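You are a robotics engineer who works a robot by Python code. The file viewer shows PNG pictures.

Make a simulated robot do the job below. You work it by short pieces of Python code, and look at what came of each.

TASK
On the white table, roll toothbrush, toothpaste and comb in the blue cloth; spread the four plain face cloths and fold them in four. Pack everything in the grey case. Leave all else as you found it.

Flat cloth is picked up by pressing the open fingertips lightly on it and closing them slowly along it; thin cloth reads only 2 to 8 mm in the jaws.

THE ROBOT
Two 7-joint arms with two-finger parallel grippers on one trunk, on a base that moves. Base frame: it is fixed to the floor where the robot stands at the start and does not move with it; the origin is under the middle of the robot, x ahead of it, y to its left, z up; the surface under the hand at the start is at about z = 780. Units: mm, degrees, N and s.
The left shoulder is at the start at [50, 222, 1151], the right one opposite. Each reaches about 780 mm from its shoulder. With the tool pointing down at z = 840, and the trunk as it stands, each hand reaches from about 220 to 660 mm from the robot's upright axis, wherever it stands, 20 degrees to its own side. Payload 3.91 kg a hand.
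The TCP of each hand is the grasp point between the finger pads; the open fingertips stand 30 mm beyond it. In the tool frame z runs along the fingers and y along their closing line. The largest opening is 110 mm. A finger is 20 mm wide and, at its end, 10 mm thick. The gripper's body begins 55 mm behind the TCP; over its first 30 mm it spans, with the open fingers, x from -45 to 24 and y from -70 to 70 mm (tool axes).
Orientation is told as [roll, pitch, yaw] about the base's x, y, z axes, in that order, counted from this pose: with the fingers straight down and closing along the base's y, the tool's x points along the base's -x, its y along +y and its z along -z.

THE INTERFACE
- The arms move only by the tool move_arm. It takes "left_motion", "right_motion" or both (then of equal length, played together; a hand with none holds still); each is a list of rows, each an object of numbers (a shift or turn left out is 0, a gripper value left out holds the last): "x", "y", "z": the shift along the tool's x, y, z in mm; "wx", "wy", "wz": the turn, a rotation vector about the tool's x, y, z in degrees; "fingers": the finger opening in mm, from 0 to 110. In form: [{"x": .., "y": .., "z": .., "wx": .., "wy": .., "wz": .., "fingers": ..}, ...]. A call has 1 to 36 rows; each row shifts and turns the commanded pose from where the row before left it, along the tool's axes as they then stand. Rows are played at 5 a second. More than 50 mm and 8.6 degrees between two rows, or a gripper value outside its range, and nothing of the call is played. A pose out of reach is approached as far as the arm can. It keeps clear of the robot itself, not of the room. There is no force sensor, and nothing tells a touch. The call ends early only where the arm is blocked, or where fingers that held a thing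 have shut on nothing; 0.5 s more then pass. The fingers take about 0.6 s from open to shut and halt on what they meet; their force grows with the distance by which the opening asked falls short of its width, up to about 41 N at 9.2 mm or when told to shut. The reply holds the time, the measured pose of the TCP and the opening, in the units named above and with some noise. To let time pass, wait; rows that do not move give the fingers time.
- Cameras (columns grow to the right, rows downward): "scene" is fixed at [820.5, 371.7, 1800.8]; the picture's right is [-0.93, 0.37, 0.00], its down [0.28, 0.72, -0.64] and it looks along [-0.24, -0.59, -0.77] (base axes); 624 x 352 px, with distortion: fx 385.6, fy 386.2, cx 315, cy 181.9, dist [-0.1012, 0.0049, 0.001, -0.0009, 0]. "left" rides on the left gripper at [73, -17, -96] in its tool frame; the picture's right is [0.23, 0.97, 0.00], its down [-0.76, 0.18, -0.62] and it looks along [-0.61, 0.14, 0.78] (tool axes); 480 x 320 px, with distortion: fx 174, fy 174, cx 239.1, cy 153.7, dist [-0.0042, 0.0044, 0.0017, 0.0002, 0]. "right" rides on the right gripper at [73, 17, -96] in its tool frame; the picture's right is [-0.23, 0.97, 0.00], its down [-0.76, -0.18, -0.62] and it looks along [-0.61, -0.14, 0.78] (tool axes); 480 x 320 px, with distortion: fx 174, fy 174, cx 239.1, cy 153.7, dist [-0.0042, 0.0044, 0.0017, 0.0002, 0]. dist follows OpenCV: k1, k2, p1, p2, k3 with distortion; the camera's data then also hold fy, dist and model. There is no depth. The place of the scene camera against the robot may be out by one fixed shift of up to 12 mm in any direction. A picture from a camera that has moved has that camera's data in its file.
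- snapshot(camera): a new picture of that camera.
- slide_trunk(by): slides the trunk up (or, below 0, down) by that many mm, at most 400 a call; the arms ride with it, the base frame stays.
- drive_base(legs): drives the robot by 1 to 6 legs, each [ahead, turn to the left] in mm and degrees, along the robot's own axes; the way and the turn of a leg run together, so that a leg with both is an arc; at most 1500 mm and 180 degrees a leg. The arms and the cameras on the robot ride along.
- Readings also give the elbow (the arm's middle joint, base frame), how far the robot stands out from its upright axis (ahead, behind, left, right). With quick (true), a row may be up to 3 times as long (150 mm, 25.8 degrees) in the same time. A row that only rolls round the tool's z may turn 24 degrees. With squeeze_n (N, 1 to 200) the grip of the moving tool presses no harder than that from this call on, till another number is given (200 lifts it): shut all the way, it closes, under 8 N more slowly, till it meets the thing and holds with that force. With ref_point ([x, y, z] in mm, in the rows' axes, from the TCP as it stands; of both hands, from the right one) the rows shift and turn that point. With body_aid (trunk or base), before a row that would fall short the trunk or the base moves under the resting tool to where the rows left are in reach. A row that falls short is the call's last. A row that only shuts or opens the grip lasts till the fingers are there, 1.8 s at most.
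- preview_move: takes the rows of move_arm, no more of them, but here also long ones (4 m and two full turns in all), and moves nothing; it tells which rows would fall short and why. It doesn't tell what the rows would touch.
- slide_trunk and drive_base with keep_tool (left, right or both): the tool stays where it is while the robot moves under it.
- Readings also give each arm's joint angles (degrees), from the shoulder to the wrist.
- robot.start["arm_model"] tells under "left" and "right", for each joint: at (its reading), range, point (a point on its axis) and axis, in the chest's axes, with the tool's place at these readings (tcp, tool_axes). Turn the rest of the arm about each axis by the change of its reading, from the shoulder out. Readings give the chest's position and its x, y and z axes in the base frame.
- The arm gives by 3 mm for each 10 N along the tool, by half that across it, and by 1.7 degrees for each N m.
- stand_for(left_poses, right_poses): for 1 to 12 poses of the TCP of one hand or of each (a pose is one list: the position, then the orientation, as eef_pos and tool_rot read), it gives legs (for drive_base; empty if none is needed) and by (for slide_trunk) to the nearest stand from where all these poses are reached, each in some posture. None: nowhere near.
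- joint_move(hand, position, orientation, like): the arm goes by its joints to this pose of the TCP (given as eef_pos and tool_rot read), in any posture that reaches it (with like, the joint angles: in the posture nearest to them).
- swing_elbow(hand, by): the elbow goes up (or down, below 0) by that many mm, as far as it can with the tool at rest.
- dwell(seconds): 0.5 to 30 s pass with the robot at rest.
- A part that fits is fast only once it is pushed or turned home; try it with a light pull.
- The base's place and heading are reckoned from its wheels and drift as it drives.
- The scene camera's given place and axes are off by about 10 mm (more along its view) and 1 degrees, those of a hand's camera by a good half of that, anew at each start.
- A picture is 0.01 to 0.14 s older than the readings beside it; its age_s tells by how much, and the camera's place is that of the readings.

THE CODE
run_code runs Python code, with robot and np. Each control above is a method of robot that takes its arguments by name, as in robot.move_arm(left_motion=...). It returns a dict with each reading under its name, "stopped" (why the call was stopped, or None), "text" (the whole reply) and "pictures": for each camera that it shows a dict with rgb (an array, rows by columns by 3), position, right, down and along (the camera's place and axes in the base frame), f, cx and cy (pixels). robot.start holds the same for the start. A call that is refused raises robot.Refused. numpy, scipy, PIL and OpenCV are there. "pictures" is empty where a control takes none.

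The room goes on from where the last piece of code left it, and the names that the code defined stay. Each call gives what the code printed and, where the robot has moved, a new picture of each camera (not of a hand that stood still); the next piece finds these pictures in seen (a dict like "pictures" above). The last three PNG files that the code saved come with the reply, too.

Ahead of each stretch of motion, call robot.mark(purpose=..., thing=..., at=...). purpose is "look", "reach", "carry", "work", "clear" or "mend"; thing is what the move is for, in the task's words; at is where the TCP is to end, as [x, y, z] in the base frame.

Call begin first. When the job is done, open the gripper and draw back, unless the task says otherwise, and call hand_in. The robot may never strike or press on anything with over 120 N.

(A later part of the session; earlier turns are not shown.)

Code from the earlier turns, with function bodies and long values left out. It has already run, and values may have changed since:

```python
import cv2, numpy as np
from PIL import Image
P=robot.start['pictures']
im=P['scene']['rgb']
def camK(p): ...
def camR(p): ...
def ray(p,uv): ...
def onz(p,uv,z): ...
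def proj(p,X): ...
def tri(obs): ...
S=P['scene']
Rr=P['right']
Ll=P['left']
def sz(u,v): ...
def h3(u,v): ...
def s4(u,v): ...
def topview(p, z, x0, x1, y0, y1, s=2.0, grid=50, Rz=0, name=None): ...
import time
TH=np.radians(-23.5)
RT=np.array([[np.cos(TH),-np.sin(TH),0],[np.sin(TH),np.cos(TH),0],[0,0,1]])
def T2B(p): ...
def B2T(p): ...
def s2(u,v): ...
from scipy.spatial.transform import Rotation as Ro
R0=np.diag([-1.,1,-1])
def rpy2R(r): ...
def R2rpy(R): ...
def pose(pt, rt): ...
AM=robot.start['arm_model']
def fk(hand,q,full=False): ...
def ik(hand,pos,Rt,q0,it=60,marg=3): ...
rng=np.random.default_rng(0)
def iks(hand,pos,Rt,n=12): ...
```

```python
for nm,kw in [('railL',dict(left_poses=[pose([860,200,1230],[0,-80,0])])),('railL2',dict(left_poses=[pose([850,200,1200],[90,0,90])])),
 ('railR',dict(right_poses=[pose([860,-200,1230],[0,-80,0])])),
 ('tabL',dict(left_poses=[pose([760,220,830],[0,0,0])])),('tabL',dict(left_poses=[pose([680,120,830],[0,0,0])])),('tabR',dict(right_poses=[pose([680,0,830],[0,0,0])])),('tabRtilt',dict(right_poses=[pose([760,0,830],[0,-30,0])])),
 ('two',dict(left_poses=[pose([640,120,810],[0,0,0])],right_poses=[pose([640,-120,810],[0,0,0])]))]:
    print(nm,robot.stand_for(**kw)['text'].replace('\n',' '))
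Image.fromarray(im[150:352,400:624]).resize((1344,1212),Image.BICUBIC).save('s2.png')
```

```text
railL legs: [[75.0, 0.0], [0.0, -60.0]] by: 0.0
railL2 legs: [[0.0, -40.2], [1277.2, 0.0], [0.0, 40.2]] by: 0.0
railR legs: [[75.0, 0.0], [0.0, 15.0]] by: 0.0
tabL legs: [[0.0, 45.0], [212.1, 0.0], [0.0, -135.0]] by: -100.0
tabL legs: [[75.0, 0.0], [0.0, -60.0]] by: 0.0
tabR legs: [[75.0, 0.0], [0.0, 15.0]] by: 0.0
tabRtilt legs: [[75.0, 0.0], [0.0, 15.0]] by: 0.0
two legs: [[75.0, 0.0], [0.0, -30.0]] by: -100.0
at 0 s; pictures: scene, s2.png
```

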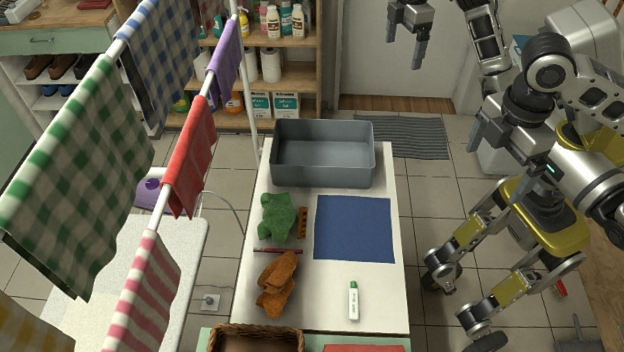

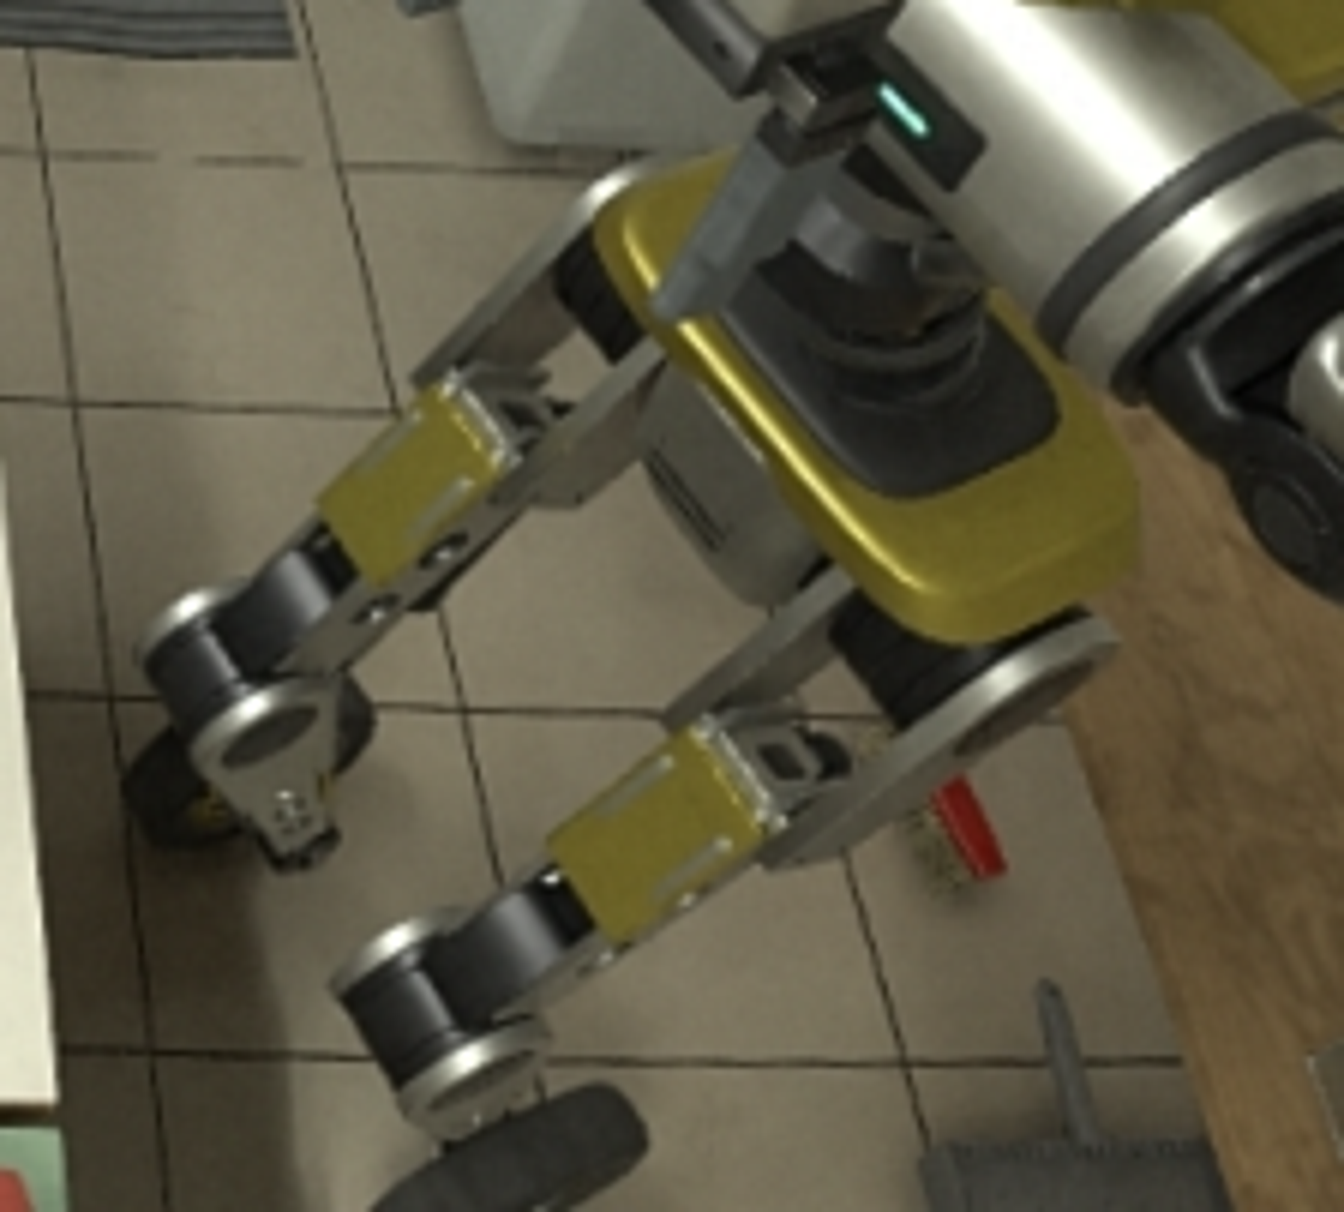

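```python
from scipy.optimize import least_squares
def s6(u,v): return (400+(u+.5)/6-.5,150+(v+.5)/6-.5)
def sym(uvR,uvL):
    f=lambda x:np.r_[proj(S,[x[0],-x[1],x[2]])[0]-s6(*uvR),proj(S,[x[0],x[1],x[2]])[0]-s6(*uvL)]
    r=least_squares(f,[0,100,400]);return r.x.round(),r.fun.round(1)
print('knee plate top',sym((478,420),(740,775)))
print('knee plate bottom',sym((345,535),(578,890)))
print('ankle',sym((185,680),(390,1010)))
print('hip corner',sym((615,250),(925,590)))
for z in (700,750,800,850,900): print(z,onz(S,s6(880,340),z).round())
# case rim
def sr(u,v):return sz(u,v)
for z in (860,880,890,900):
    print(z,[B2T(onz(S,sr(*uv),z))[:2].round().tolist() for uv in [(385,96),(865,105),(880,335),(347,320)]],[B2T(onz(Rr,h3(*uv),z))[:2].round().tolist() for uv in [(450,115),(697,160),(660,443)]])
```

```text
knee plate top (array([-17., 126., 657.]), array([-0.5,  0.4,  0.4, -0.3]))
knee plate bottom (array([ 53., 125., 567.]), array([-0.9,  0.6,  0.8, -0.6]))
ankle (array([141., 119., 453.]), array([-0.2,  0.1,  0.2, -0.1]))
hip corner (array([-49., 121., 820.]), array([ 1.1, -0.9, -1. ,  0.8]))
700 [-262.  -59.  700.]
750 [-213.  -39.  750.]
800 [-164.  -19.  800.]
850 [-115.    0.  850.]
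900 [-66.  20. 900.]
860 [[782.0, -409.0], [428.0, -412.0], [433.0, -184.0], [785.0, -186.0]] [[466.0, -372.0], [462.0, -144.0], [804.0, -141.0]]
880 [[778.0, -386.0], [432.0, -389.0], [437.0, -166.0], [781.0, -168.0]] [[463.0, -364.0], [459.0, -144.0], [789.0, -141.0]]
890 [[776.0, -375.0], [434.0, -377.0], [439.0, -157.0], [779.0, -159.0]] [[462.0, -359.0], [457.0, -144.0], [781.0, -141.0]]
900 [[774.0, -363.0], [436.0, -366.0], [440.0, -148.0], [777.0, -149.0]] [[460.0, -355.0], [455.0, -143.0], [774.0, -141.0]]
at 0 s; pictures: none, as the robot has not moved
```

```python
def Rx(a):return Ro.from_euler('x',a,degrees=True).as_matrix()
def Ry(a):return Ro.from_euler('y',a,degrees=True).as_matrix()
def Rz(a):return Ro.from_euler('z',a,degrees=True).as_matrix()
def ori(yaw=0,pit=0,rol=0): # yaw about tool axis first, then pitch about v (neg = pointing away from robot), roll about u (pos = pointing left)
    return Rx(rol)@Ry(pit)@Rz(yaw)@R0
t0=time.time()
for cz in (1151,1235):
  for (u,v) in [(460,40),(540,40),(620,40)]:
    res=[]
    for pit in (-80,-60,0,30,45,60,75):
        s=iks('left',np.array([u-150,v,830-cz]),ori(90,pit),n=5)
        res.append((pit,len(s)))
    print(cz,u,v,res)
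print(time.time()-t0)
```

```text
1151 460 40 [(-80, 0), (-60, 3), (0, 2), (30, 2), (45, 0), (60, 2), (75, 1)]
1151 540 40 [(-80, 2), (-60, 3), (0, 2), (30, 3), (45, 1), (60, 0), (75, 0)]
1151 620 40 [(-80, 3), (-60, 3), (0, 0), (30, 2), (45, 0), (60, 0), (75, 0)]
1235 460 40 [(-80, 1), (-60, 2), (0, 2), (30, 1), (45, 2), (60, 1), (75, 0)]
1235 540 40 [(-80, 4), (-60, 0), (0, 3), (30, 2), (45, 1), (60, 0), (75, 0)]
1235 620 40 [(-80, 1), (-60, 1), (0, 2), (30, 0), (45, 0), (60, 0), (75, 0)]
2.3544843196868896
at 0 s; pictures: none, as the robot has not moved
```

```python
P0={k:dict(v) for k,v in P.items()}
robot.mark(purpose='reach',thing='the things on the white table',at=[534,-112,1335])
r=robot.drive_base(legs=[[160,-23.5]])
print(r['text'])
```

```text
t: 5.3
left_eef_pos: [504.5, -39.2, 1335.0]
left_tool_rot: [-0.1, 0.0, -15.2]
left_finger_gap: 110.2
left_joint angles: [157.6, 5.8, -133.2, 59.6, -20.9, 107.3, -142.9]
left_elbow: [334.0, 170.0, 1421.0]
right_eef_pos: [372.3, -392.5, 1334.9]
right_tool_rot: [0.0, -0.1, -15.4]
right_finger_gap: 110.2
right_joint angles: [-13.5, 144.2, 42.5, 74.1, 140.4, -114.8, 23.9]
right_elbow: [118.0, -418.0, 1390.0]
trunk travel left (down, up): [-393.0, 89.0]
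robot x, y, heading: [105.1, -14.7, -15.2]
stands out: [440.0, 290.0, 310.0, 460.0]
chest position: [101.6, -13.3, 1151.1]
chest axes: [[0.9646, -0.2638, 0.0], [0.2638, 0.9646, 0.0], [0.0, 0.0, 1.0]]
stopped in leg 1: the robot was blocked (the scanner: something stands in the base's way); the commanded pose is now the measured one
at 5 s; pictures: scene, right, left
```

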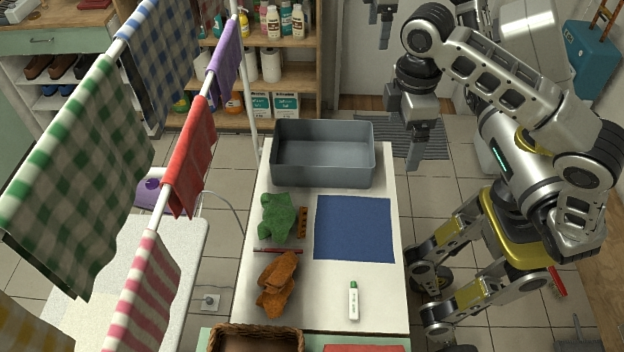

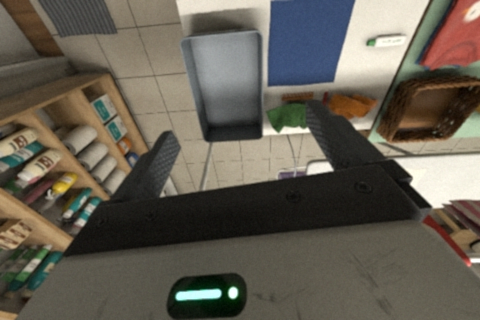

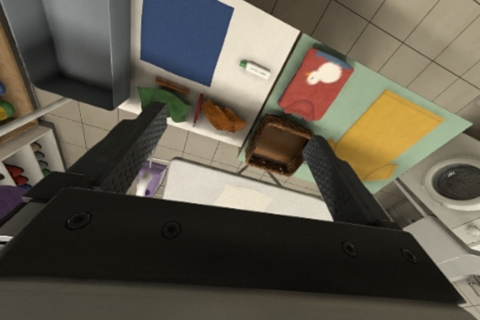

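```python
P1={k:dict(v) for k,v in seen.items()}
robot.mark(purpose='reach',thing='the things on the white table',at=[497,-96,1335])
r=robot.drive_base(legs=[[0,-8.3]])
print(r['text'])
```

```text
t: 6.4
left_eef_pos: [496.3, -99.6, 1334.8]
left_tool_rot: [-0.1, 0.0, -23.9]
left_finger_gap: 110.2
left_joint angles: [157.6, 5.7, -133.2, 59.5, -20.9, 107.4, -142.9]
left_elbow: [359.0, 132.0, 1421.0]
right_eef_pos: [312.3, -428.2, 1334.9]
right_tool_rot: [0.0, -0.1, -24.0]
right_finger_gap: 110.2
right_joint angles: [-13.5, 144.1, 42.5, 74.2, 140.5, -114.8, 23.9]
right_elbow: [57.0, -415.0, 1390.0]
trunk travel left (down, up): [-393.0, 89.0]
robot x, y, heading: [99.2, -14.4, -24.0]
stands out: [440.0, 290.0, 310.0, 460.0]
chest position: [101.9, -13.0, 1151.1]
chest axes: [[0.9139, -0.406, -0.0002], [0.406, 0.9139, -0.0004], [0.0003, 0.0003, 1.0]]
at 6 s; pictures: scene, right, left
```

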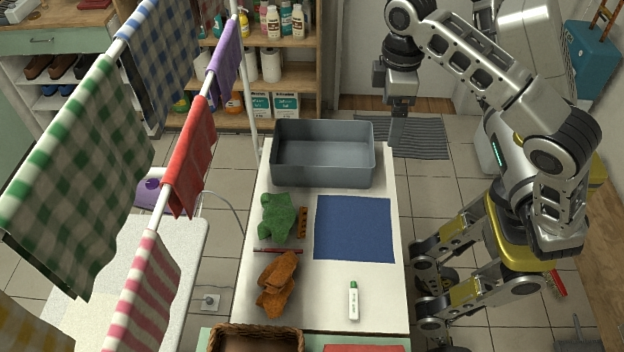

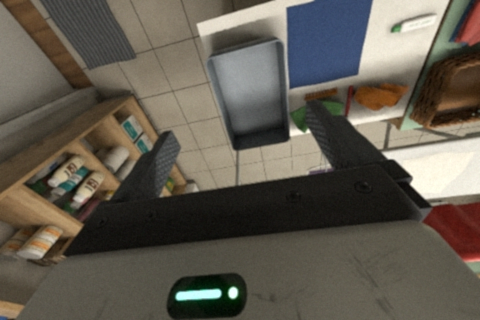

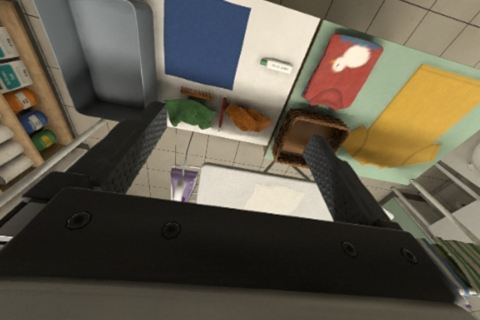

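```python
from scipy.interpolate import PchipInterpolator
from scipy.spatial.transform import Slerp
ST={'r':r}; CMD={}; LOG=[]
def meas(h,r=None):
    r=r or ST['r']
    return B2T(r[h+'_eef_pos']),RT.T@rpy2R(r[h+'_tool_rot'])
def sync(hs=('left','right')):
    for h in hs:
        p,R=meas(h);CMD[h]=[p,R,CMD[h][2] if h in CMD else 110.]
sync()
def K(p=None,R=None,f=None,n=None,v=40,d=None): return dict(p=p,R=R,f=f,n=n,v=v,d=d)
def resolve(h,keys,start=None):
    p,R,f=start or CMD[h];out=[(p,R,f,0)]
    for k in keys:
        p2=p if k['p'] is None else np.array(k['p'],float)
        if k['d'] is not None: p2=p2+np.array(k['d'],float)
        R2=R if k['R'] is None else k['R'];f2=f if k['f'] is None else k['f']
        a=np.degrees(Ro.from_matrix(R.T@R2).magnitude())
        n=k['n'] or int(max(1,np.ceil(np.linalg.norm(p2-p)/k['v']),np.ceil(a/8.0)))
        out.append((p2,R2,f2,n));p,R,f=p2,R2,f2
    return out
def sample(ks,smooth=True):
    t=np.cumsum([k[3] for k in ks]);tt=np.arange(1,t[-1]+1)
    Pp=np.array([k[0] for k in ks])
    ps=PchipInterpolator(t,Pp)(tt) if smooth and len(ks)>2 else np.stack([np.interp(tt,t,Pp[:,i]) for i in range(3)],1)
    Rs=Slerp(t,Ro.from_matrix([k[1] for k in ks]))(tt).as_matrix()
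    fs=np.interp(tt,t,[k[2] for k in ks])
    return list(zip(ps,Rs,fs))
def torows(start,traj):
    p,R,f=start;rows=[]
    for p2,R2,f2 in traj:
        d=R.T@(p2-p);w=Ro.from_matrix(R.T@R2).as_rotvec(degrees=True)
        rows.append(dict(x=float(d[0]),y=float(d[1]),z=float(d[2]),wx=float(w[0]),wy=float(w[1]),wz=float(w[2]),fingers=float(np.clip(f2,0,110))));p,R=p2,R2
    return rows
def build(L,R_,smooth=True):
    tr={}
    for h,keys in (('left',L),('right',R_)):
        if keys: tr[h]=sample(resolve(h,keys),smooth) if isinstance(keys[0],dict) else list(keys)
    n=max(len(t) for t in tr.values())
    for h in tr: tr[h]+= [tr[h][-1]]*(n-len(tr[h]))
    return tr,n
def show(r=None):
    r=r or ST['r']
    for h in ('left','right'):
        p,R=meas(h,r);e=p-CMD[h][0];w=Ro.from_matrix(R@CMD[h][1].T).as_rotvec(degrees=True)
        print(h,p.round(1),'err',e.round(1),w.round(1),'gap',r[h+'_finger_gap'],'q',r[h+'_joint angles'])
    print('t',r['t'],'chest',B2T(r['chest position']).round(1),'stopped',r['stopped'])
def prev(L=None,R=None,smooth=True):
    tr,n=build(L,R,smooth)
    kw={h+'_motion':torows(CMD[h],tr[h]) for h in tr}
    print('rows',n,'max step',max(np.linalg.norm([w['x'],w['y'],w['z']]) for v in kw.values() for w in v).round(1))
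    print(robot.preview_move(**kw)['text'])
def go(L=None,R=None,smooth=True,quiet=False,**opt):
    tr,n=build(L,R,smooth)
    for h in tr:
        for w in torows(CMD[h],tr[h]):
            assert np.linalg.norm([w['x'],w['y'],w['z']])<=(150 if opt.get('quick') else 50) ,('step',h,w)
    for i in range(0,n,36):
        kw={h+'_motion':torows(CMD[h],tr[h][i:i+36]) for h in tr}
        r=robot.move_arm(**kw,**opt);ST['r']=r;LOG.append(r)
        for h in tr: CMD[h]=list(tr[h][min(n,i+36)-1])
        if r['stopped']:
            print(r['text']);show();sync(tuple(tr));return r
    if not quiet: show()
    return r
def mark(purpose,thing,p): robot.mark(purpose=purpose,thing=thing,at=[float(x) for x in T2B(p).round()])
show()
prev(L=[K([525,250,950],ori(-90),50)])
prev(R=[K([640,-30,950],ori(90,0,10),50)])
prev(L=[K([525,250,950],ori(90),50)])
prev(R=[K([640,-30,950],ori(-90,0,10),50)])
```

```text
left [ 494.9  106.6 1334.8] err [0. 0. 0.] [0. 0. 0.] gap 110.2 q [157.6, 5.7, -133.2, 59.5, -20.9, 107.4, -142.9]
right [ 457.1 -268.2 1334.9] err [0. 0. 0.] [0. 0. 0.] gap 110.2 q [-13.5, 144.1, 42.5, 74.2, 140.5, -114.8, 23.9]
t 6.4 chest [  98.6   28.7 1151.1] stopped None
rows 12 max step 34.3
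left hand would fall short: row 8, 9, 10, 11, 12 (row 8: joint 6, 7 at its end (1 is at the shoulder); short by 7.0 mm and 2.0 degrees; another posture of the arm reaches the last pose; with body_aid the robot looks for a place from which the rows are in reach)
rows 13 max step 37.6
right hand would fall short: row 10, 11, 12, 13 (row 10: joint 1, 2 at its end (1 is at the shoulder); short by 36.0 mm and 7.0 degrees; another posture of the arm reaches the last pose; with body_aid the robot looks for a place from which the rows are in reach)
rows 12 max step 34.3
every row is in reach
rows 13 max step 37.6
right hand would fall short: row 9, 10, 11, 12, 13 (row 9: joint 1, 2 at its end (1 is at the shoulder); short by 14.0 mm and 2.0 degrees; another posture of the arm reaches the last pose; with body_aid the robot looks for a place from which the rows are in reach)
at 6 s; pictures: scene
```

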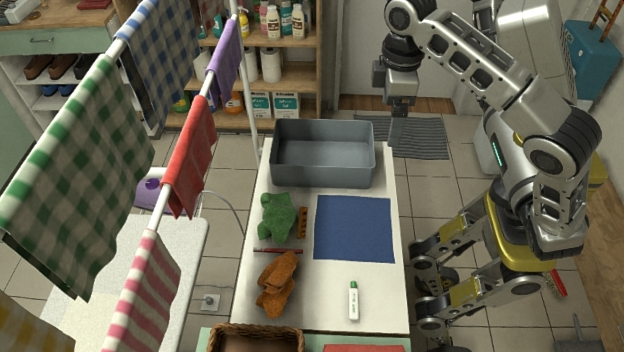

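```python
def toChest(p,R,r=None,dz=0):
    r=r or ST['r'];C=np.array(r['chest axes']).T;c=np.array(r['chest position'])+[0,0,dz]
    return C.T@(T2B(p)-c),C.T@RT@R
def listik(h,p,R,n=30,dz=0,k=4):
    pc,Rc=toChest(p,R,dz=dz);s=iks(h,pc,Rc,n)
    rg=np.array(AM[h]['range'])
    s=[q for q in s if q[1]<100]
    s.sort(key=lambda q:-np.minimum(q-rg[:,0],rg[:,1]-q).min())
    for sg in (1,-1):
        ss=[q for q in s if np.sign(q[5])==sg][:k//2]
        for q in ss: print('   ',q.round().astype(int).tolist(),'elbow',fk(h,q,True)[2][3].round().tolist())
for h,p,a in [('left',[525,245,810],(-90,0,0)),('left',[420,80,810],(-90,0,0)),('left',[540,80,830],(-90,30,0)),('left',[730,98,810],(0,-35,0)),('left',[840,200,1180],(0,-120,0)),('left',[840,200,1180],(180,-120,0)),
              ('right',[680,-8,810],(90,0,20)),('right',[420,-80,810],(90,0,0)),('right',[600,-250,830],(0,0,0)),('right',[840,-200,1180],(0,-120,0))]:
    print(h,p,a);listik(h,p,ori(*a))
```

```text
left [525, 245, 810] (-90, 0, 0)
    [61, 49, -81, 101, -111, 81, 143] elbow [237.0, 433.0, -99.0]
    [52, 47, -69, 101, -116, 87, 140] elbow [226.0, 427.0, -127.0]
    [74, 49, -98, 101, 75, -73, -35] elbow [252.0, 433.0, -61.0]
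    [91, 45, -120, 101, 84, -61, -32] elbow [274.0, 420.0, -8.0]
left [420, 80, 810] (-90, 0, 0)
    [38, 23, -66, 114, -134, 106, 164] elbow [230.0, 320.0, -217.0]
    [43, 24, -71, 114, -131, 103, 168] elbow [244.0, 328.0, -200.0]
    [70, 26, -99, 114, 66, -81, 1] elbow [307.0, 337.0, -99.0]
    [57, 27, -86, 114, 59, -92, -4] elbow [281.0, 340.0, -148.0]
left [540, 80, 830] (-90, 30, 0)
    [62, 7, -68, 55, -101, 109, 137] elbow [316.0, 241.0, -134.0]
    [80, 8, -107, 55, 115, -90, -45] elbow [342.0, 244.0, -55.0]
    [79, 8, -104, 55, 112, -92, -44] elbow [341.0, 246.0, -62.0]
left [730, 98, 810] (0, -35, 0)
    [77, 12, -107, 60, -127, 49, -110] elbow [337.0, 264.0, -72.0]
    [86, 7, -127, 59, -115, 40, -102] elbow [346.0, 243.0, -31.0]
    [52, 8, -56, 60, 20, -65, 45] elbow [291.0, 246.0, -175.0]
    [51, 7, -54, 59, 19, -65, 45] elbow [289.0, 244.0, -177.0]
left [840, 200, 1180] (0, -120, 0)
    [73, 22, -68, 58, 115, 41, -56] elbow [323.0, 315.0, -78.0]
    [71, 21, -64, 58, 112, 39, -57] elbow [321.0, 312.0, -85.0]
    [77, 23, -78, 58, -60, -45, 127] elbow [325.0, 320.0, -59.0]
    [73, 22, -69, 58, -65, -41, 124] elbow [323.0, 315.0, -76.0]
left [840, 200, 1180] (180, -120, 0)
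    [66, 18, -52, 58, 104, 33, 119] elbow [317.0, 298.0, -108.0]
    [54, -5, 0, 58, 21, 8, 154] elbow [302.0, 194.0, -157.0]
    [83, 23, -91, 58, -52, -50, -49] elbow [329.0, 322.0, -33.0]
    [71, 21, -65, 58, -68, -39, -57] elbow [322.0, 312.0, -84.0]
right [680, -8, 810] (90, 0, 20)
    [75, 4, -97, 35, -73, 64, 114] elbow [338.0, -226.0, -79.0]
    [66, 3, -68, 35, -102, 73, 115] elbow [326.0, -221.0, -112.0]
    [69, 4, -77, 35, 87, -70, -65] elbow [330.0, -225.0, -103.0]
    [80, 3, -114, 35, 124, -59, -68] elbow [342.0, -220.0, -60.0]
right [420, -80, 810] (90, 0, 0)
    [31, 30, -57, 119, -136, 107, 156] elbow [198.0, -357.0, -221.0]
    [27, 27, -52, 119, -140, 110, 152] elbow [184.0, -344.0, -237.0]
    [97, 26, -130, 119, 76, -55, 5] elbow [324.0, -339.0, 20.0]
    [27, 27, -52, 119, 41, -110, -28] elbow [185.0, -345.0, -236.0]
right [600, -250, 830] (0, 0, 0)
    [92, 42, -119, 80, -83, 63, -145] elbow [283.0, -409.0, -2.0]
    [65, 45, -76, 80, -106, 83, -147] elbow [256.0, -418.0, -90.0]
    [80, 45, -100, 80, 86, -72, 35] elbow [270.0, -419.0, -41.0]
    [54, 41, -58, 80, 63, -91, 30] elbow [247.0, -406.0, -128.0]
right [840, -200, 1180] (0, -120, 0)
    [63, 20, -43, 57, 93, 26, -53] elbow [309.0, -313.0, -117.0]
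    [55, 1, -1, 58, 1, 8, 0] elbow [304.0, -226.0, -156.0]
    [59, 16, -32, 57, -97, -20, 128] elbow [307.0, -295.0, -133.0]
    [58, 14, -28, 57, -102, -18, 129] elbow [306.0, -287.0, -138.0]
at 6 s; pictures: none, as the robot has not moved
```

```python
P2={k:dict(v) for k,v in seen.items()}
def jm(h,p,R,like):
    r=robot.joint_move(hand=h,position=[float(x) for x in T2B(p)],orientation=[float(x) for x in R2rpy(RT@R)],like=[float(x) for x in like])
    ST['r']=r;LOG.append(r)
    if r['stopped']: print(r['text']);sync((h,))
    else: CMD[h]=[np.array(p,float),R,CMD[h][2]]
    show()
mark('reach','comb',[650,-20,960])
try: jm('right',[650,-20,960],ori(90,0,5),[85,12,-95,45,90,-80,-60])
except robot.Refused as e: print('refused',e)
mark('reach','toothpaste',[525,245,920])
try: jm('left',[525,245,920],ori(-90),[90,50,-105,101,80,-80,-35])
except robot.Refused as e: print('refused',e)
```

```text
left [ 494.6  105.8 1334.8] err [-0.2 -0.7  0. ] [ 0.1 -0.   0. ] gap 110.2 q [157.6, 5.7, -133.2, 59.4, -20.9, 107.4, -142.9]
right [650.5 -20.4 959.7] err [ 0.5 -0.4 -0.3] [-0.3  0.2  0.1] gap 110.2 q [88.0, 11.2, -86.4, 59.3, 90.0, -88.4, -42.6]
t 11.6 chest [  98.6   28.4 1150.6] stopped None
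left [524.8 245.3 919.7] err [-0.2  0.3 -0.3] [-0.2 -0.2  0. ] gap 110.2 q [90.1, 52.4, -98.1, 108.1, 87.5, -82.1, -33.7]
right [650.3 -20.4 960. ] err [ 0.3 -0.4  0. ] [-0.2  0.2  0. ] gap 110.2 q [87.9, 11.3, -86.4, 59.4, 90.0, -88.3, -42.5]
t 16.5 chest [  98.5   28.3 1151.4] stopped None
at 16 s; pictures: scene, right, left
```

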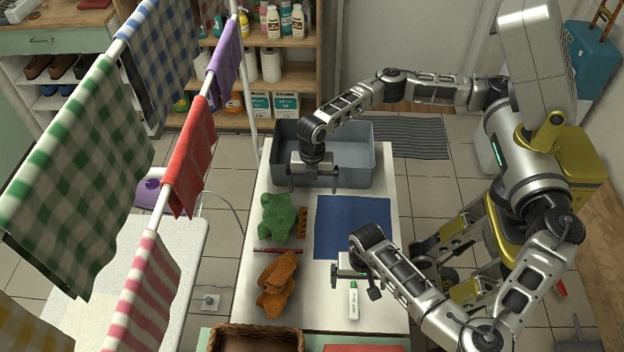

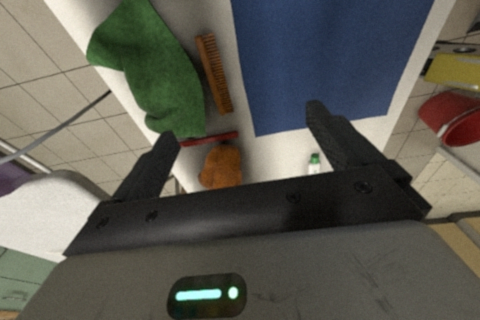

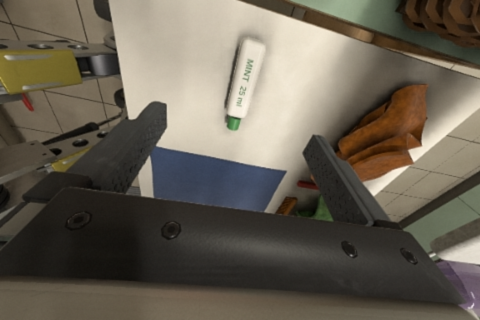

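```python
def snap(cam,n=4):
    ps=[robot.snapshot(camera=cam)['pictures'][cam] for i in range(n)]
    p=dict(ps[-1]);p['rgb']=np.mean([q['rgb'].astype(float) for q in ps],0).round().astype('u1')
    for k in ('position','right','down','along'): p[k]=np.mean([q[k] for q in ps],0)
    return p
def snaps(n=4): return {c:snap(c,n) for c in ('scene','left','right')}
def big(p,name,s=3,box=None,gamma=1.0):
    im=p['rgb'] if isinstance(p,dict) else p
    if box: im=im[box[1]:box[3],box[0]:box[2]]
    if gamma!=1: im=(255*(im/255.)**gamma).astype('u1')
    Image.fromarray(im).resize((im.shape[1]*s,im.shape[0]*s),Image.BICUBIC).save(name)
P3=snaps()
big(P3['left'],'l.png',3,gamma=.8);big(P3['right'],'r.png',3,gamma=.8);big(P3['scene'],'s.png',5,(200,100,460,352))
```

```text
at 16 s; pictures: l.png, r.png, s.png
```

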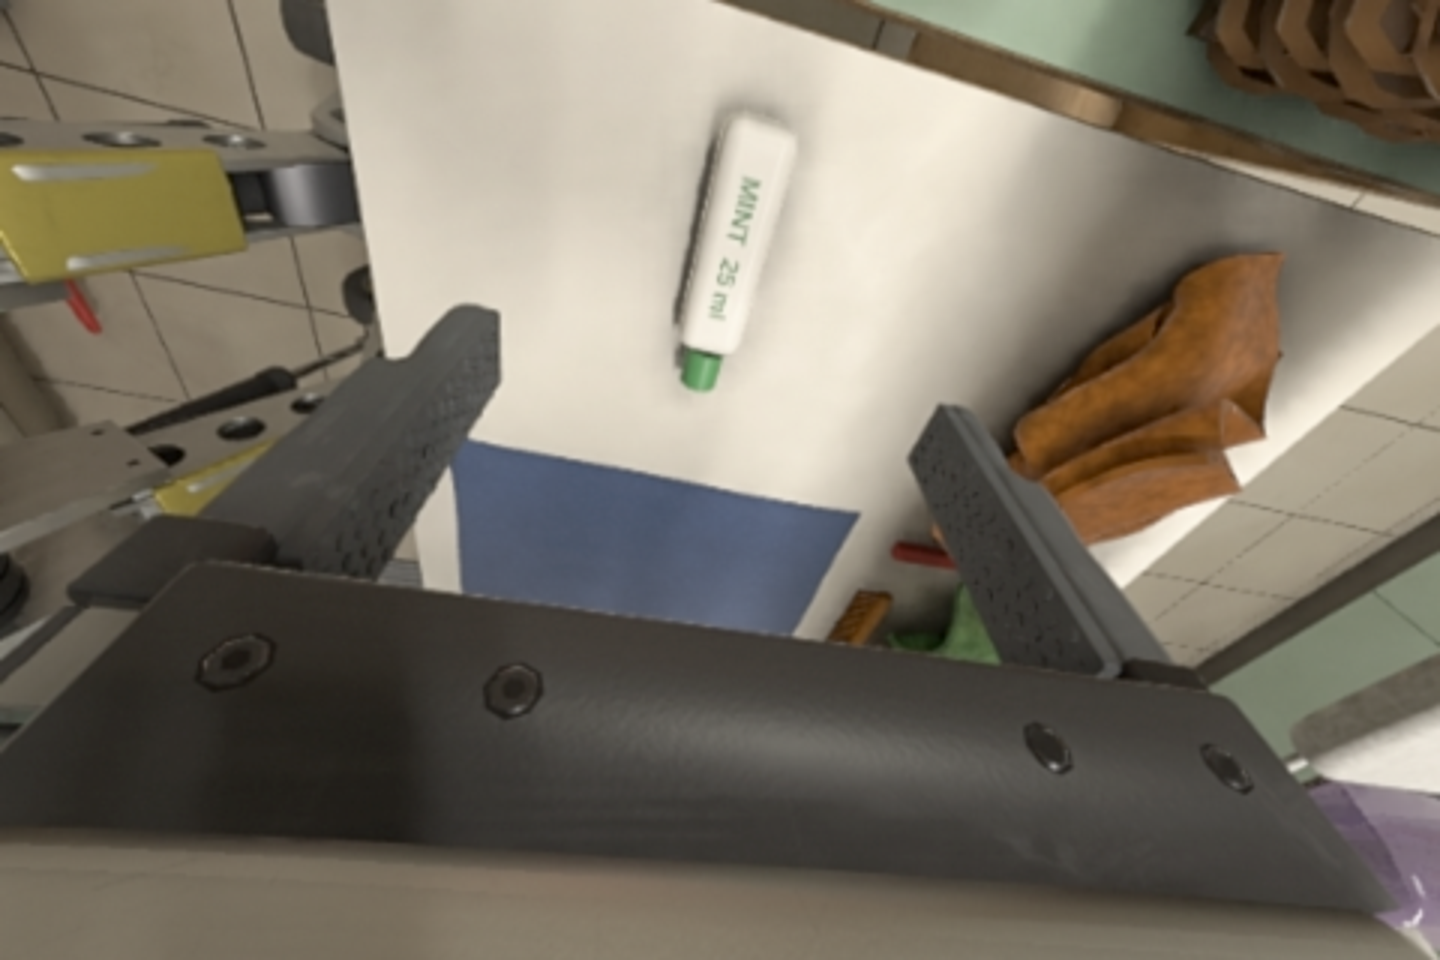

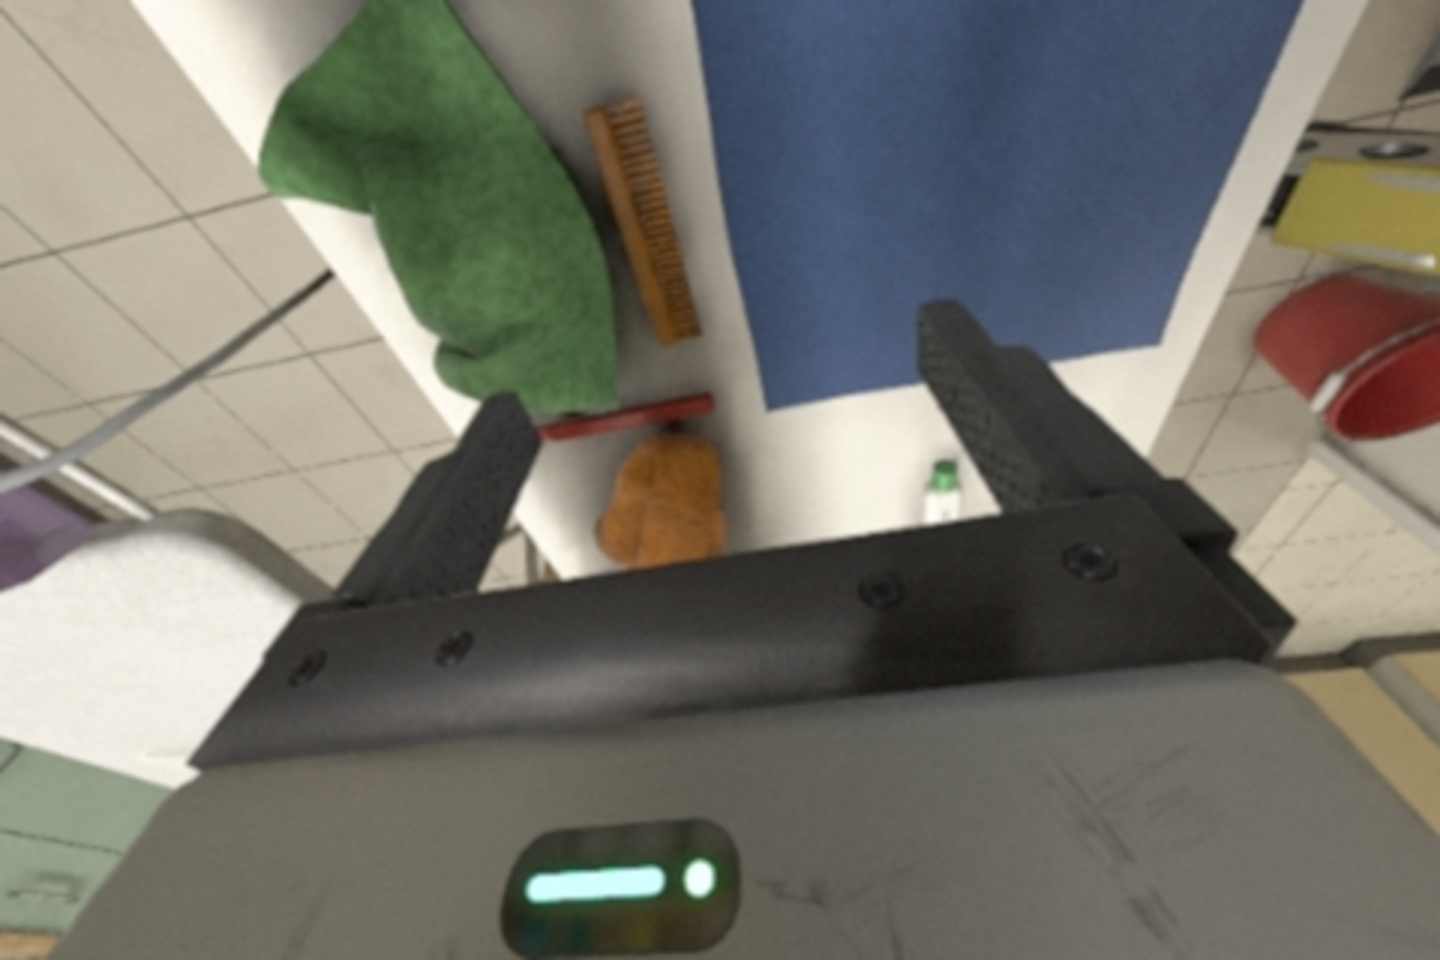

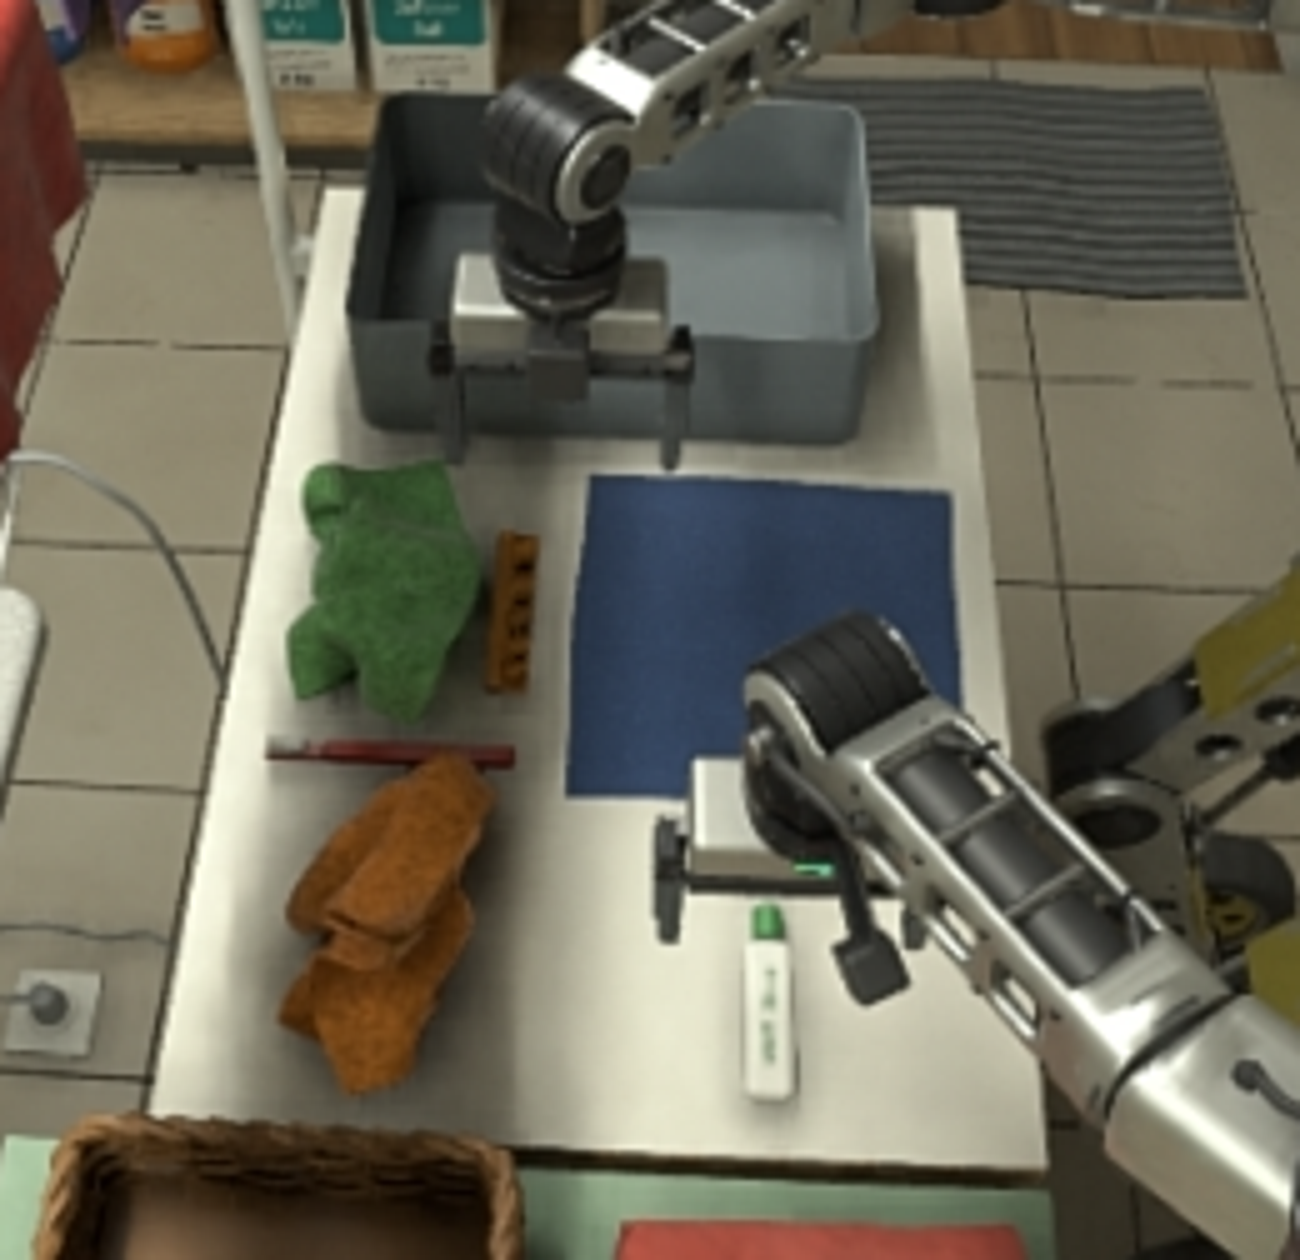

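```python
from scipy.ndimage import map_coordinates, gaussian_filter
def corr(p,e,base=None):
    # e: rotvec (deg, camera axes) + shift (mm, camera axes); base: (dx,dy,dth) error of odometry
    R=camR(p);pos=np.array(p['position'],float)+R.T@e[3:6]
    R=Ro.from_rotvec(e[:3],degrees=True).as_matrix().T@R
    if base is not None:
        B=Rz(base[2]);pos=B@pos+[base[0],base[1],0];R=R@B.T
    q=dict(p);q.update(position=pos,right=R[0],down=R[1],along=R[2]);return q
def projT(p,X): return proj(p,np.atleast_2d(np.array(X,float))@RT.T)
def rays(p,uv):
    n=cv2.undistortPoints(np.array(uv,float).reshape(-1,1,2),camK(p),np.array(p['dist'],float))[:,0]
    d=np.c_[n,np.ones(len(n))]@camR(p);return B2T(p['position']),d@RT
def onzT(p,uv,z):
    o,d=rays(p,uv);X=o+d*((z-o[2])/d[:,2])[:,None];return X
views=[('scene',P0['scene'],None),('left',P0['left'],0),('right',P0['right'],0),('left',P1['left'],1),('right',P1['right'],1),
       ('left',P2['left'],None),('right',P2['right'],None),('left',P3['left'],None),('right',P3['right'],None)]
def unpack(x):
    return dict(scene=x[0:6],left=x[6:12],right=x[12:18],base=[x[18:21],x[21:24]],zt=x[24],ang=x[25],rect=x[26:30],bc=x[30:38].reshape(4,2),bb=x[38:50].reshape(4,3))
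x0=np.r_[np.zeros(24),780,0,376,850,328,-378, 403,120, 403,-115, 638,-118, 640,117, np.zeros(12)]
def curves(m,s):
    un,uf,vl,vr=m['rect'];c=np.array([[un,vl],[un,vr],[uf,vr],[uf,vl]])@Rz(m['ang'])[:2,:2].T
    out=[]
    for i in range(4):
        a,b=c[i],c[(i+1)%4];out.append(np.c_[a+np.outer(s[i],b-a),np.full(len(s[i]),m['zt'])])
    for i in range(4):
        a,b=m['bc'][i],m['bc'][(i+1)%4];t=(b-a)/np.linalg.norm(b-a);nn=np.array([-t[1],t[0]]);si=s[4+i]
        off=sum(m['bb'][i][k]*np.sin((k+1)*np.pi*si) for k in range(3))
        out.append(np.c_[a+np.outer(si,b-a)+np.outer(off,nn),np.full(len(si),m['zt']+2)])
    return out
def vcam(m,v): return corr(v[1],m[v[0]],None if v[2] is None else m['base'][v[2]])
def detect(m,rad):
    obs=[];sg=np.linspace(.05,.95,28)
    for vi,v in enumerate(views):
        c=vcam(m,v);img=v[1]['rgb'].astype(float);G=gaussian_filter(img[...,0],.6);H,W=G.shape
        cs=curves(m,[sg]*8);cs2=curves(m,[sg+.002]*8)
        for e in range(8):
            Cc=(cs[e]@RT.T-c['position'])@camR(c).T
            a=projT(c,cs[e]);b=projT(c,cs2[e]);ctr=np.array([610,-25,780]) if e<4 else np.array([520,0,780])
            inn=projT(c,cs[e]+.01*(ctr-cs[e]))
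            for j in range(len(sg)):
                if Cc[j,2]<30 or not(6<a[j,0]<W-6 and 6<a[j,1]<H-6): continue
                t=b[j]-a[j];t/=np.linalg.norm(t);nn=np.array([-t[1],t[0]])
                if nn@(inn[j]-a[j])<0: nn=-nn
                k=np.arange(-rad-2,rad+2.01,.25);pts=a[j]+np.outer(k,nn)
                pr=np.mean([map_coordinates(G,[pts[:,1]+d*t[1],pts[:,0]+d*t[0]],order=1,mode='nearest') for d in(-1,0,1)],0)
                g=np.gradient(pr)*(1 if e<4 else -1);i=8+np.argmax(g[8:-8])
                w=np.maximum(g[i-4:i+5],0);kk=(w*k[i-4:i+5]).sum()/max(w.sum(),1e-6)
                hi,lo=(pr[i+8],pr[i-8]) if e<4 else (pr[i-8],pr[i+8])
                pin=a[j]+(kk+2.5)*nn;col=img[int(np.clip(pin[1],0,H-1)),int(np.clip(pin[0],0,W-1))]
                if e<4 and (hi<165 or hi-lo<40): continue
                if e>=4 and (hi-lo<45 or col[2]<col[0]+20): continue
                obs.append((vi,e,sg[j],*(a[j]+kk*nn),*nn))
    return np.array(obs)
tipobs=[]
for h,y,uv in [('right',-60,(456,463)),('right',60,(670,468)),('left',60,(667,941))]:
    p,R=meas(h);tipobs.append((p+R@[0,y,30],sz(*uv)))
print([(t[0].round(),(projT(S,t[0])[0]-t[1]).round(1)) for t in tipobs])
def resid(x,obs):
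    m=unpack(x);rs=[]
    for vi,v in enumerate(views):
        o=obs[obs[:,0]==vi];c=vcam(m,v)
        ss=[o[o[:,1]==e][:,2] for e in range(8)]
        X=np.vstack(curves(m,ss));oo=np.vstack([o[o[:,1]==e] for e in range(8)])
        rs.append(((projT(c,X)-oo[:,3:5])*oo[:,5:7]).sum(1)/0.8)
    c=vcam(m,views[0])
    rs+= [(projT(c,t[0])[0]-t[1])/.7 for t in tipobs]
    rs+=[x[0:3]/1,x[3:6]/10,x[6:9]/.5,x[9:12]/4,x[12:15]/.5,x[15:18]/4,x[18:24]/np.array([6,6,1]*2),[(x[24]-780)/5],x[38:50]/3]
    return np.concatenate(rs)
x=x0.copy()
for rad in (8,6,3,2):
    obs=detect(unpack(x),rad);sol=least_squares(resid,x,args=(obs,),loss='soft_l1',max_nfev=15);x=sol.x
    print(rad,len(obs),np.median(abs(sol.fun[:len(obs)])).round(2))
M=unpack(x)
for k,v in M.items():print(k,np.round(v,2))
print(np.sqrt(np.diag(np.linalg.inv(sol.jac.T@sol.jac)))[:30].round(2))
print([(projT(vcam(M,views[0]),t[0])[0]-t[1]).round(1) for t in tipobs])
```

```text
[(array([710., -18., 930.]), array([-4.6, -1.3])), (array([590., -18., 930.]), array([-5.8, -1.3])), (array([585., 245., 890.]), array([-4.9, -4.3]))]
8 1122 0.15
6 1096 0.15
3 1094 0.14
2 1089 0.16
scene [-0.22 -0.39 -0.09 -6.44 -7.38 11.92]
left [-0.25  0.2   0.25 -1.53  1.8   6.31]
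right [-0.35 -0.5  -0.04  3.59  4.26 -8.01]
base [[-1.43  1.2  -0.66]
 [-0.13  0.33 -0.17]]
zt 783.53
ang -0.85
rect [ 377.34  851.95  330.01 -378.55]
bc [[ 404.47  120.33]
 [ 398.07 -117.01]
 [ 637.9  -123.84]
 [ 643.96  114.39]]
bb [[ 3.11 -0.13  0.78]
 [-1.84  0.6   0.7 ]
 [-1.72 -0.03  1.04]
 [ 1.38  0.82  0.55]]
[0.22 0.24 0.21 5.24 4.48 2.54 0.1  0.15 0.12 1.12 1.54 1.8  0.13 0.14
 0.14 0.95 1.95 1.7  0.73 1.05 0.12 0.61 1.29 0.14 2.26 0.17 0.57 0.86
 1.69 1.87]
[array([-0.1, -0.1]), array([-0.8,  0. ]), array([ 0.3, -1.6])]
at 16 s; pictures: none, as the robot has not moved
```

```python
def C(p,cam): return corr(p,M[cam])
def cs(n=4):
    return {c:C(snap(c,n),c) for c in ('scene','left','right')}
Q={c:C(P3[c],c) for c in P3}
def triT(obs):
    X,e=tri(obs);return B2T(X).round(1),e
ims=[]
for h in('left','right'):
    p,R=meas(h);im=np.array(Image.fromarray((255*(Q[h]['rgb']/255.)**.6).astype('u1')).resize((1440,960),Image.BICUBIC))
    for sg in(-1,1):
        for X in [(10,55,30),(-10,55,30),(10,65,30),(10,55,0),(-10,55,0)]:
            uv=projT(Q[h],p+R@(np.array(X)*[1,sg,1]))[0];cv2.circle(im,tuple(((uv+.5)*3-.5).round().astype(int)),3,(255,0,0),-1)
    ims.append(im[250:600,350:1150])
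Image.fromarray(np.vstack(ims)).save('f.png')
Q2={c:C(P2[c],c) for c in P2}
print('cap end',triT([(Q['left'],h3(699,381)),(Q['right'],h3(945,466)),(Q['scene'],sz(766,908))]))
print('tube tail top',triT([(Q['left'],h3(764,119)),(Q['scene'],sz(770,1094))]))
print('brush end',triT([(Q['left'],h3(895,548)),(Q['right'],h3(711,405)),(Q['scene'],sz(514,752))]))
print('comb left end',triT([(Q['left'],h3(875,593)),(Q['right'],h3(681,341)),(Q['scene'],sz(506,688))]))
print('comb right end',triT([(Q['right'],h3(612,107)),(Q['scene'],sz(519,534))]))
def tv(p,z,u0,u1,v0,v1,s=2.0,grid=50,name=None): return topview(p,z,u0,u1,v0,v1,s=s,grid=grid,Rz=-23.5,name=name)
Image.fromarray(np.vstack([tv(Q['right'],790,640,830,-120,160,4,20),tv(Q['left'],800,480,570,60,340,4,20)])).save('t.png')
```

```text
cap end (array([528.1, 186.1, 794. ]), [1.1, 0.2, 1.0])
tube tail top (array([528.3, 296.1, 806.7]), [0.4, 0.4])
brush end (array([674.9,  93.2, 792.6]), [2.7, 1.7, 2.7])
comb left end (array([682.2,  46.7, 790.1]), [1.3, 0.7, 1.4])
comb right end (array([680.3, -69.4, 790.7]), [0.5, 0.5])
at 16 s; pictures: f.png, t.png
```

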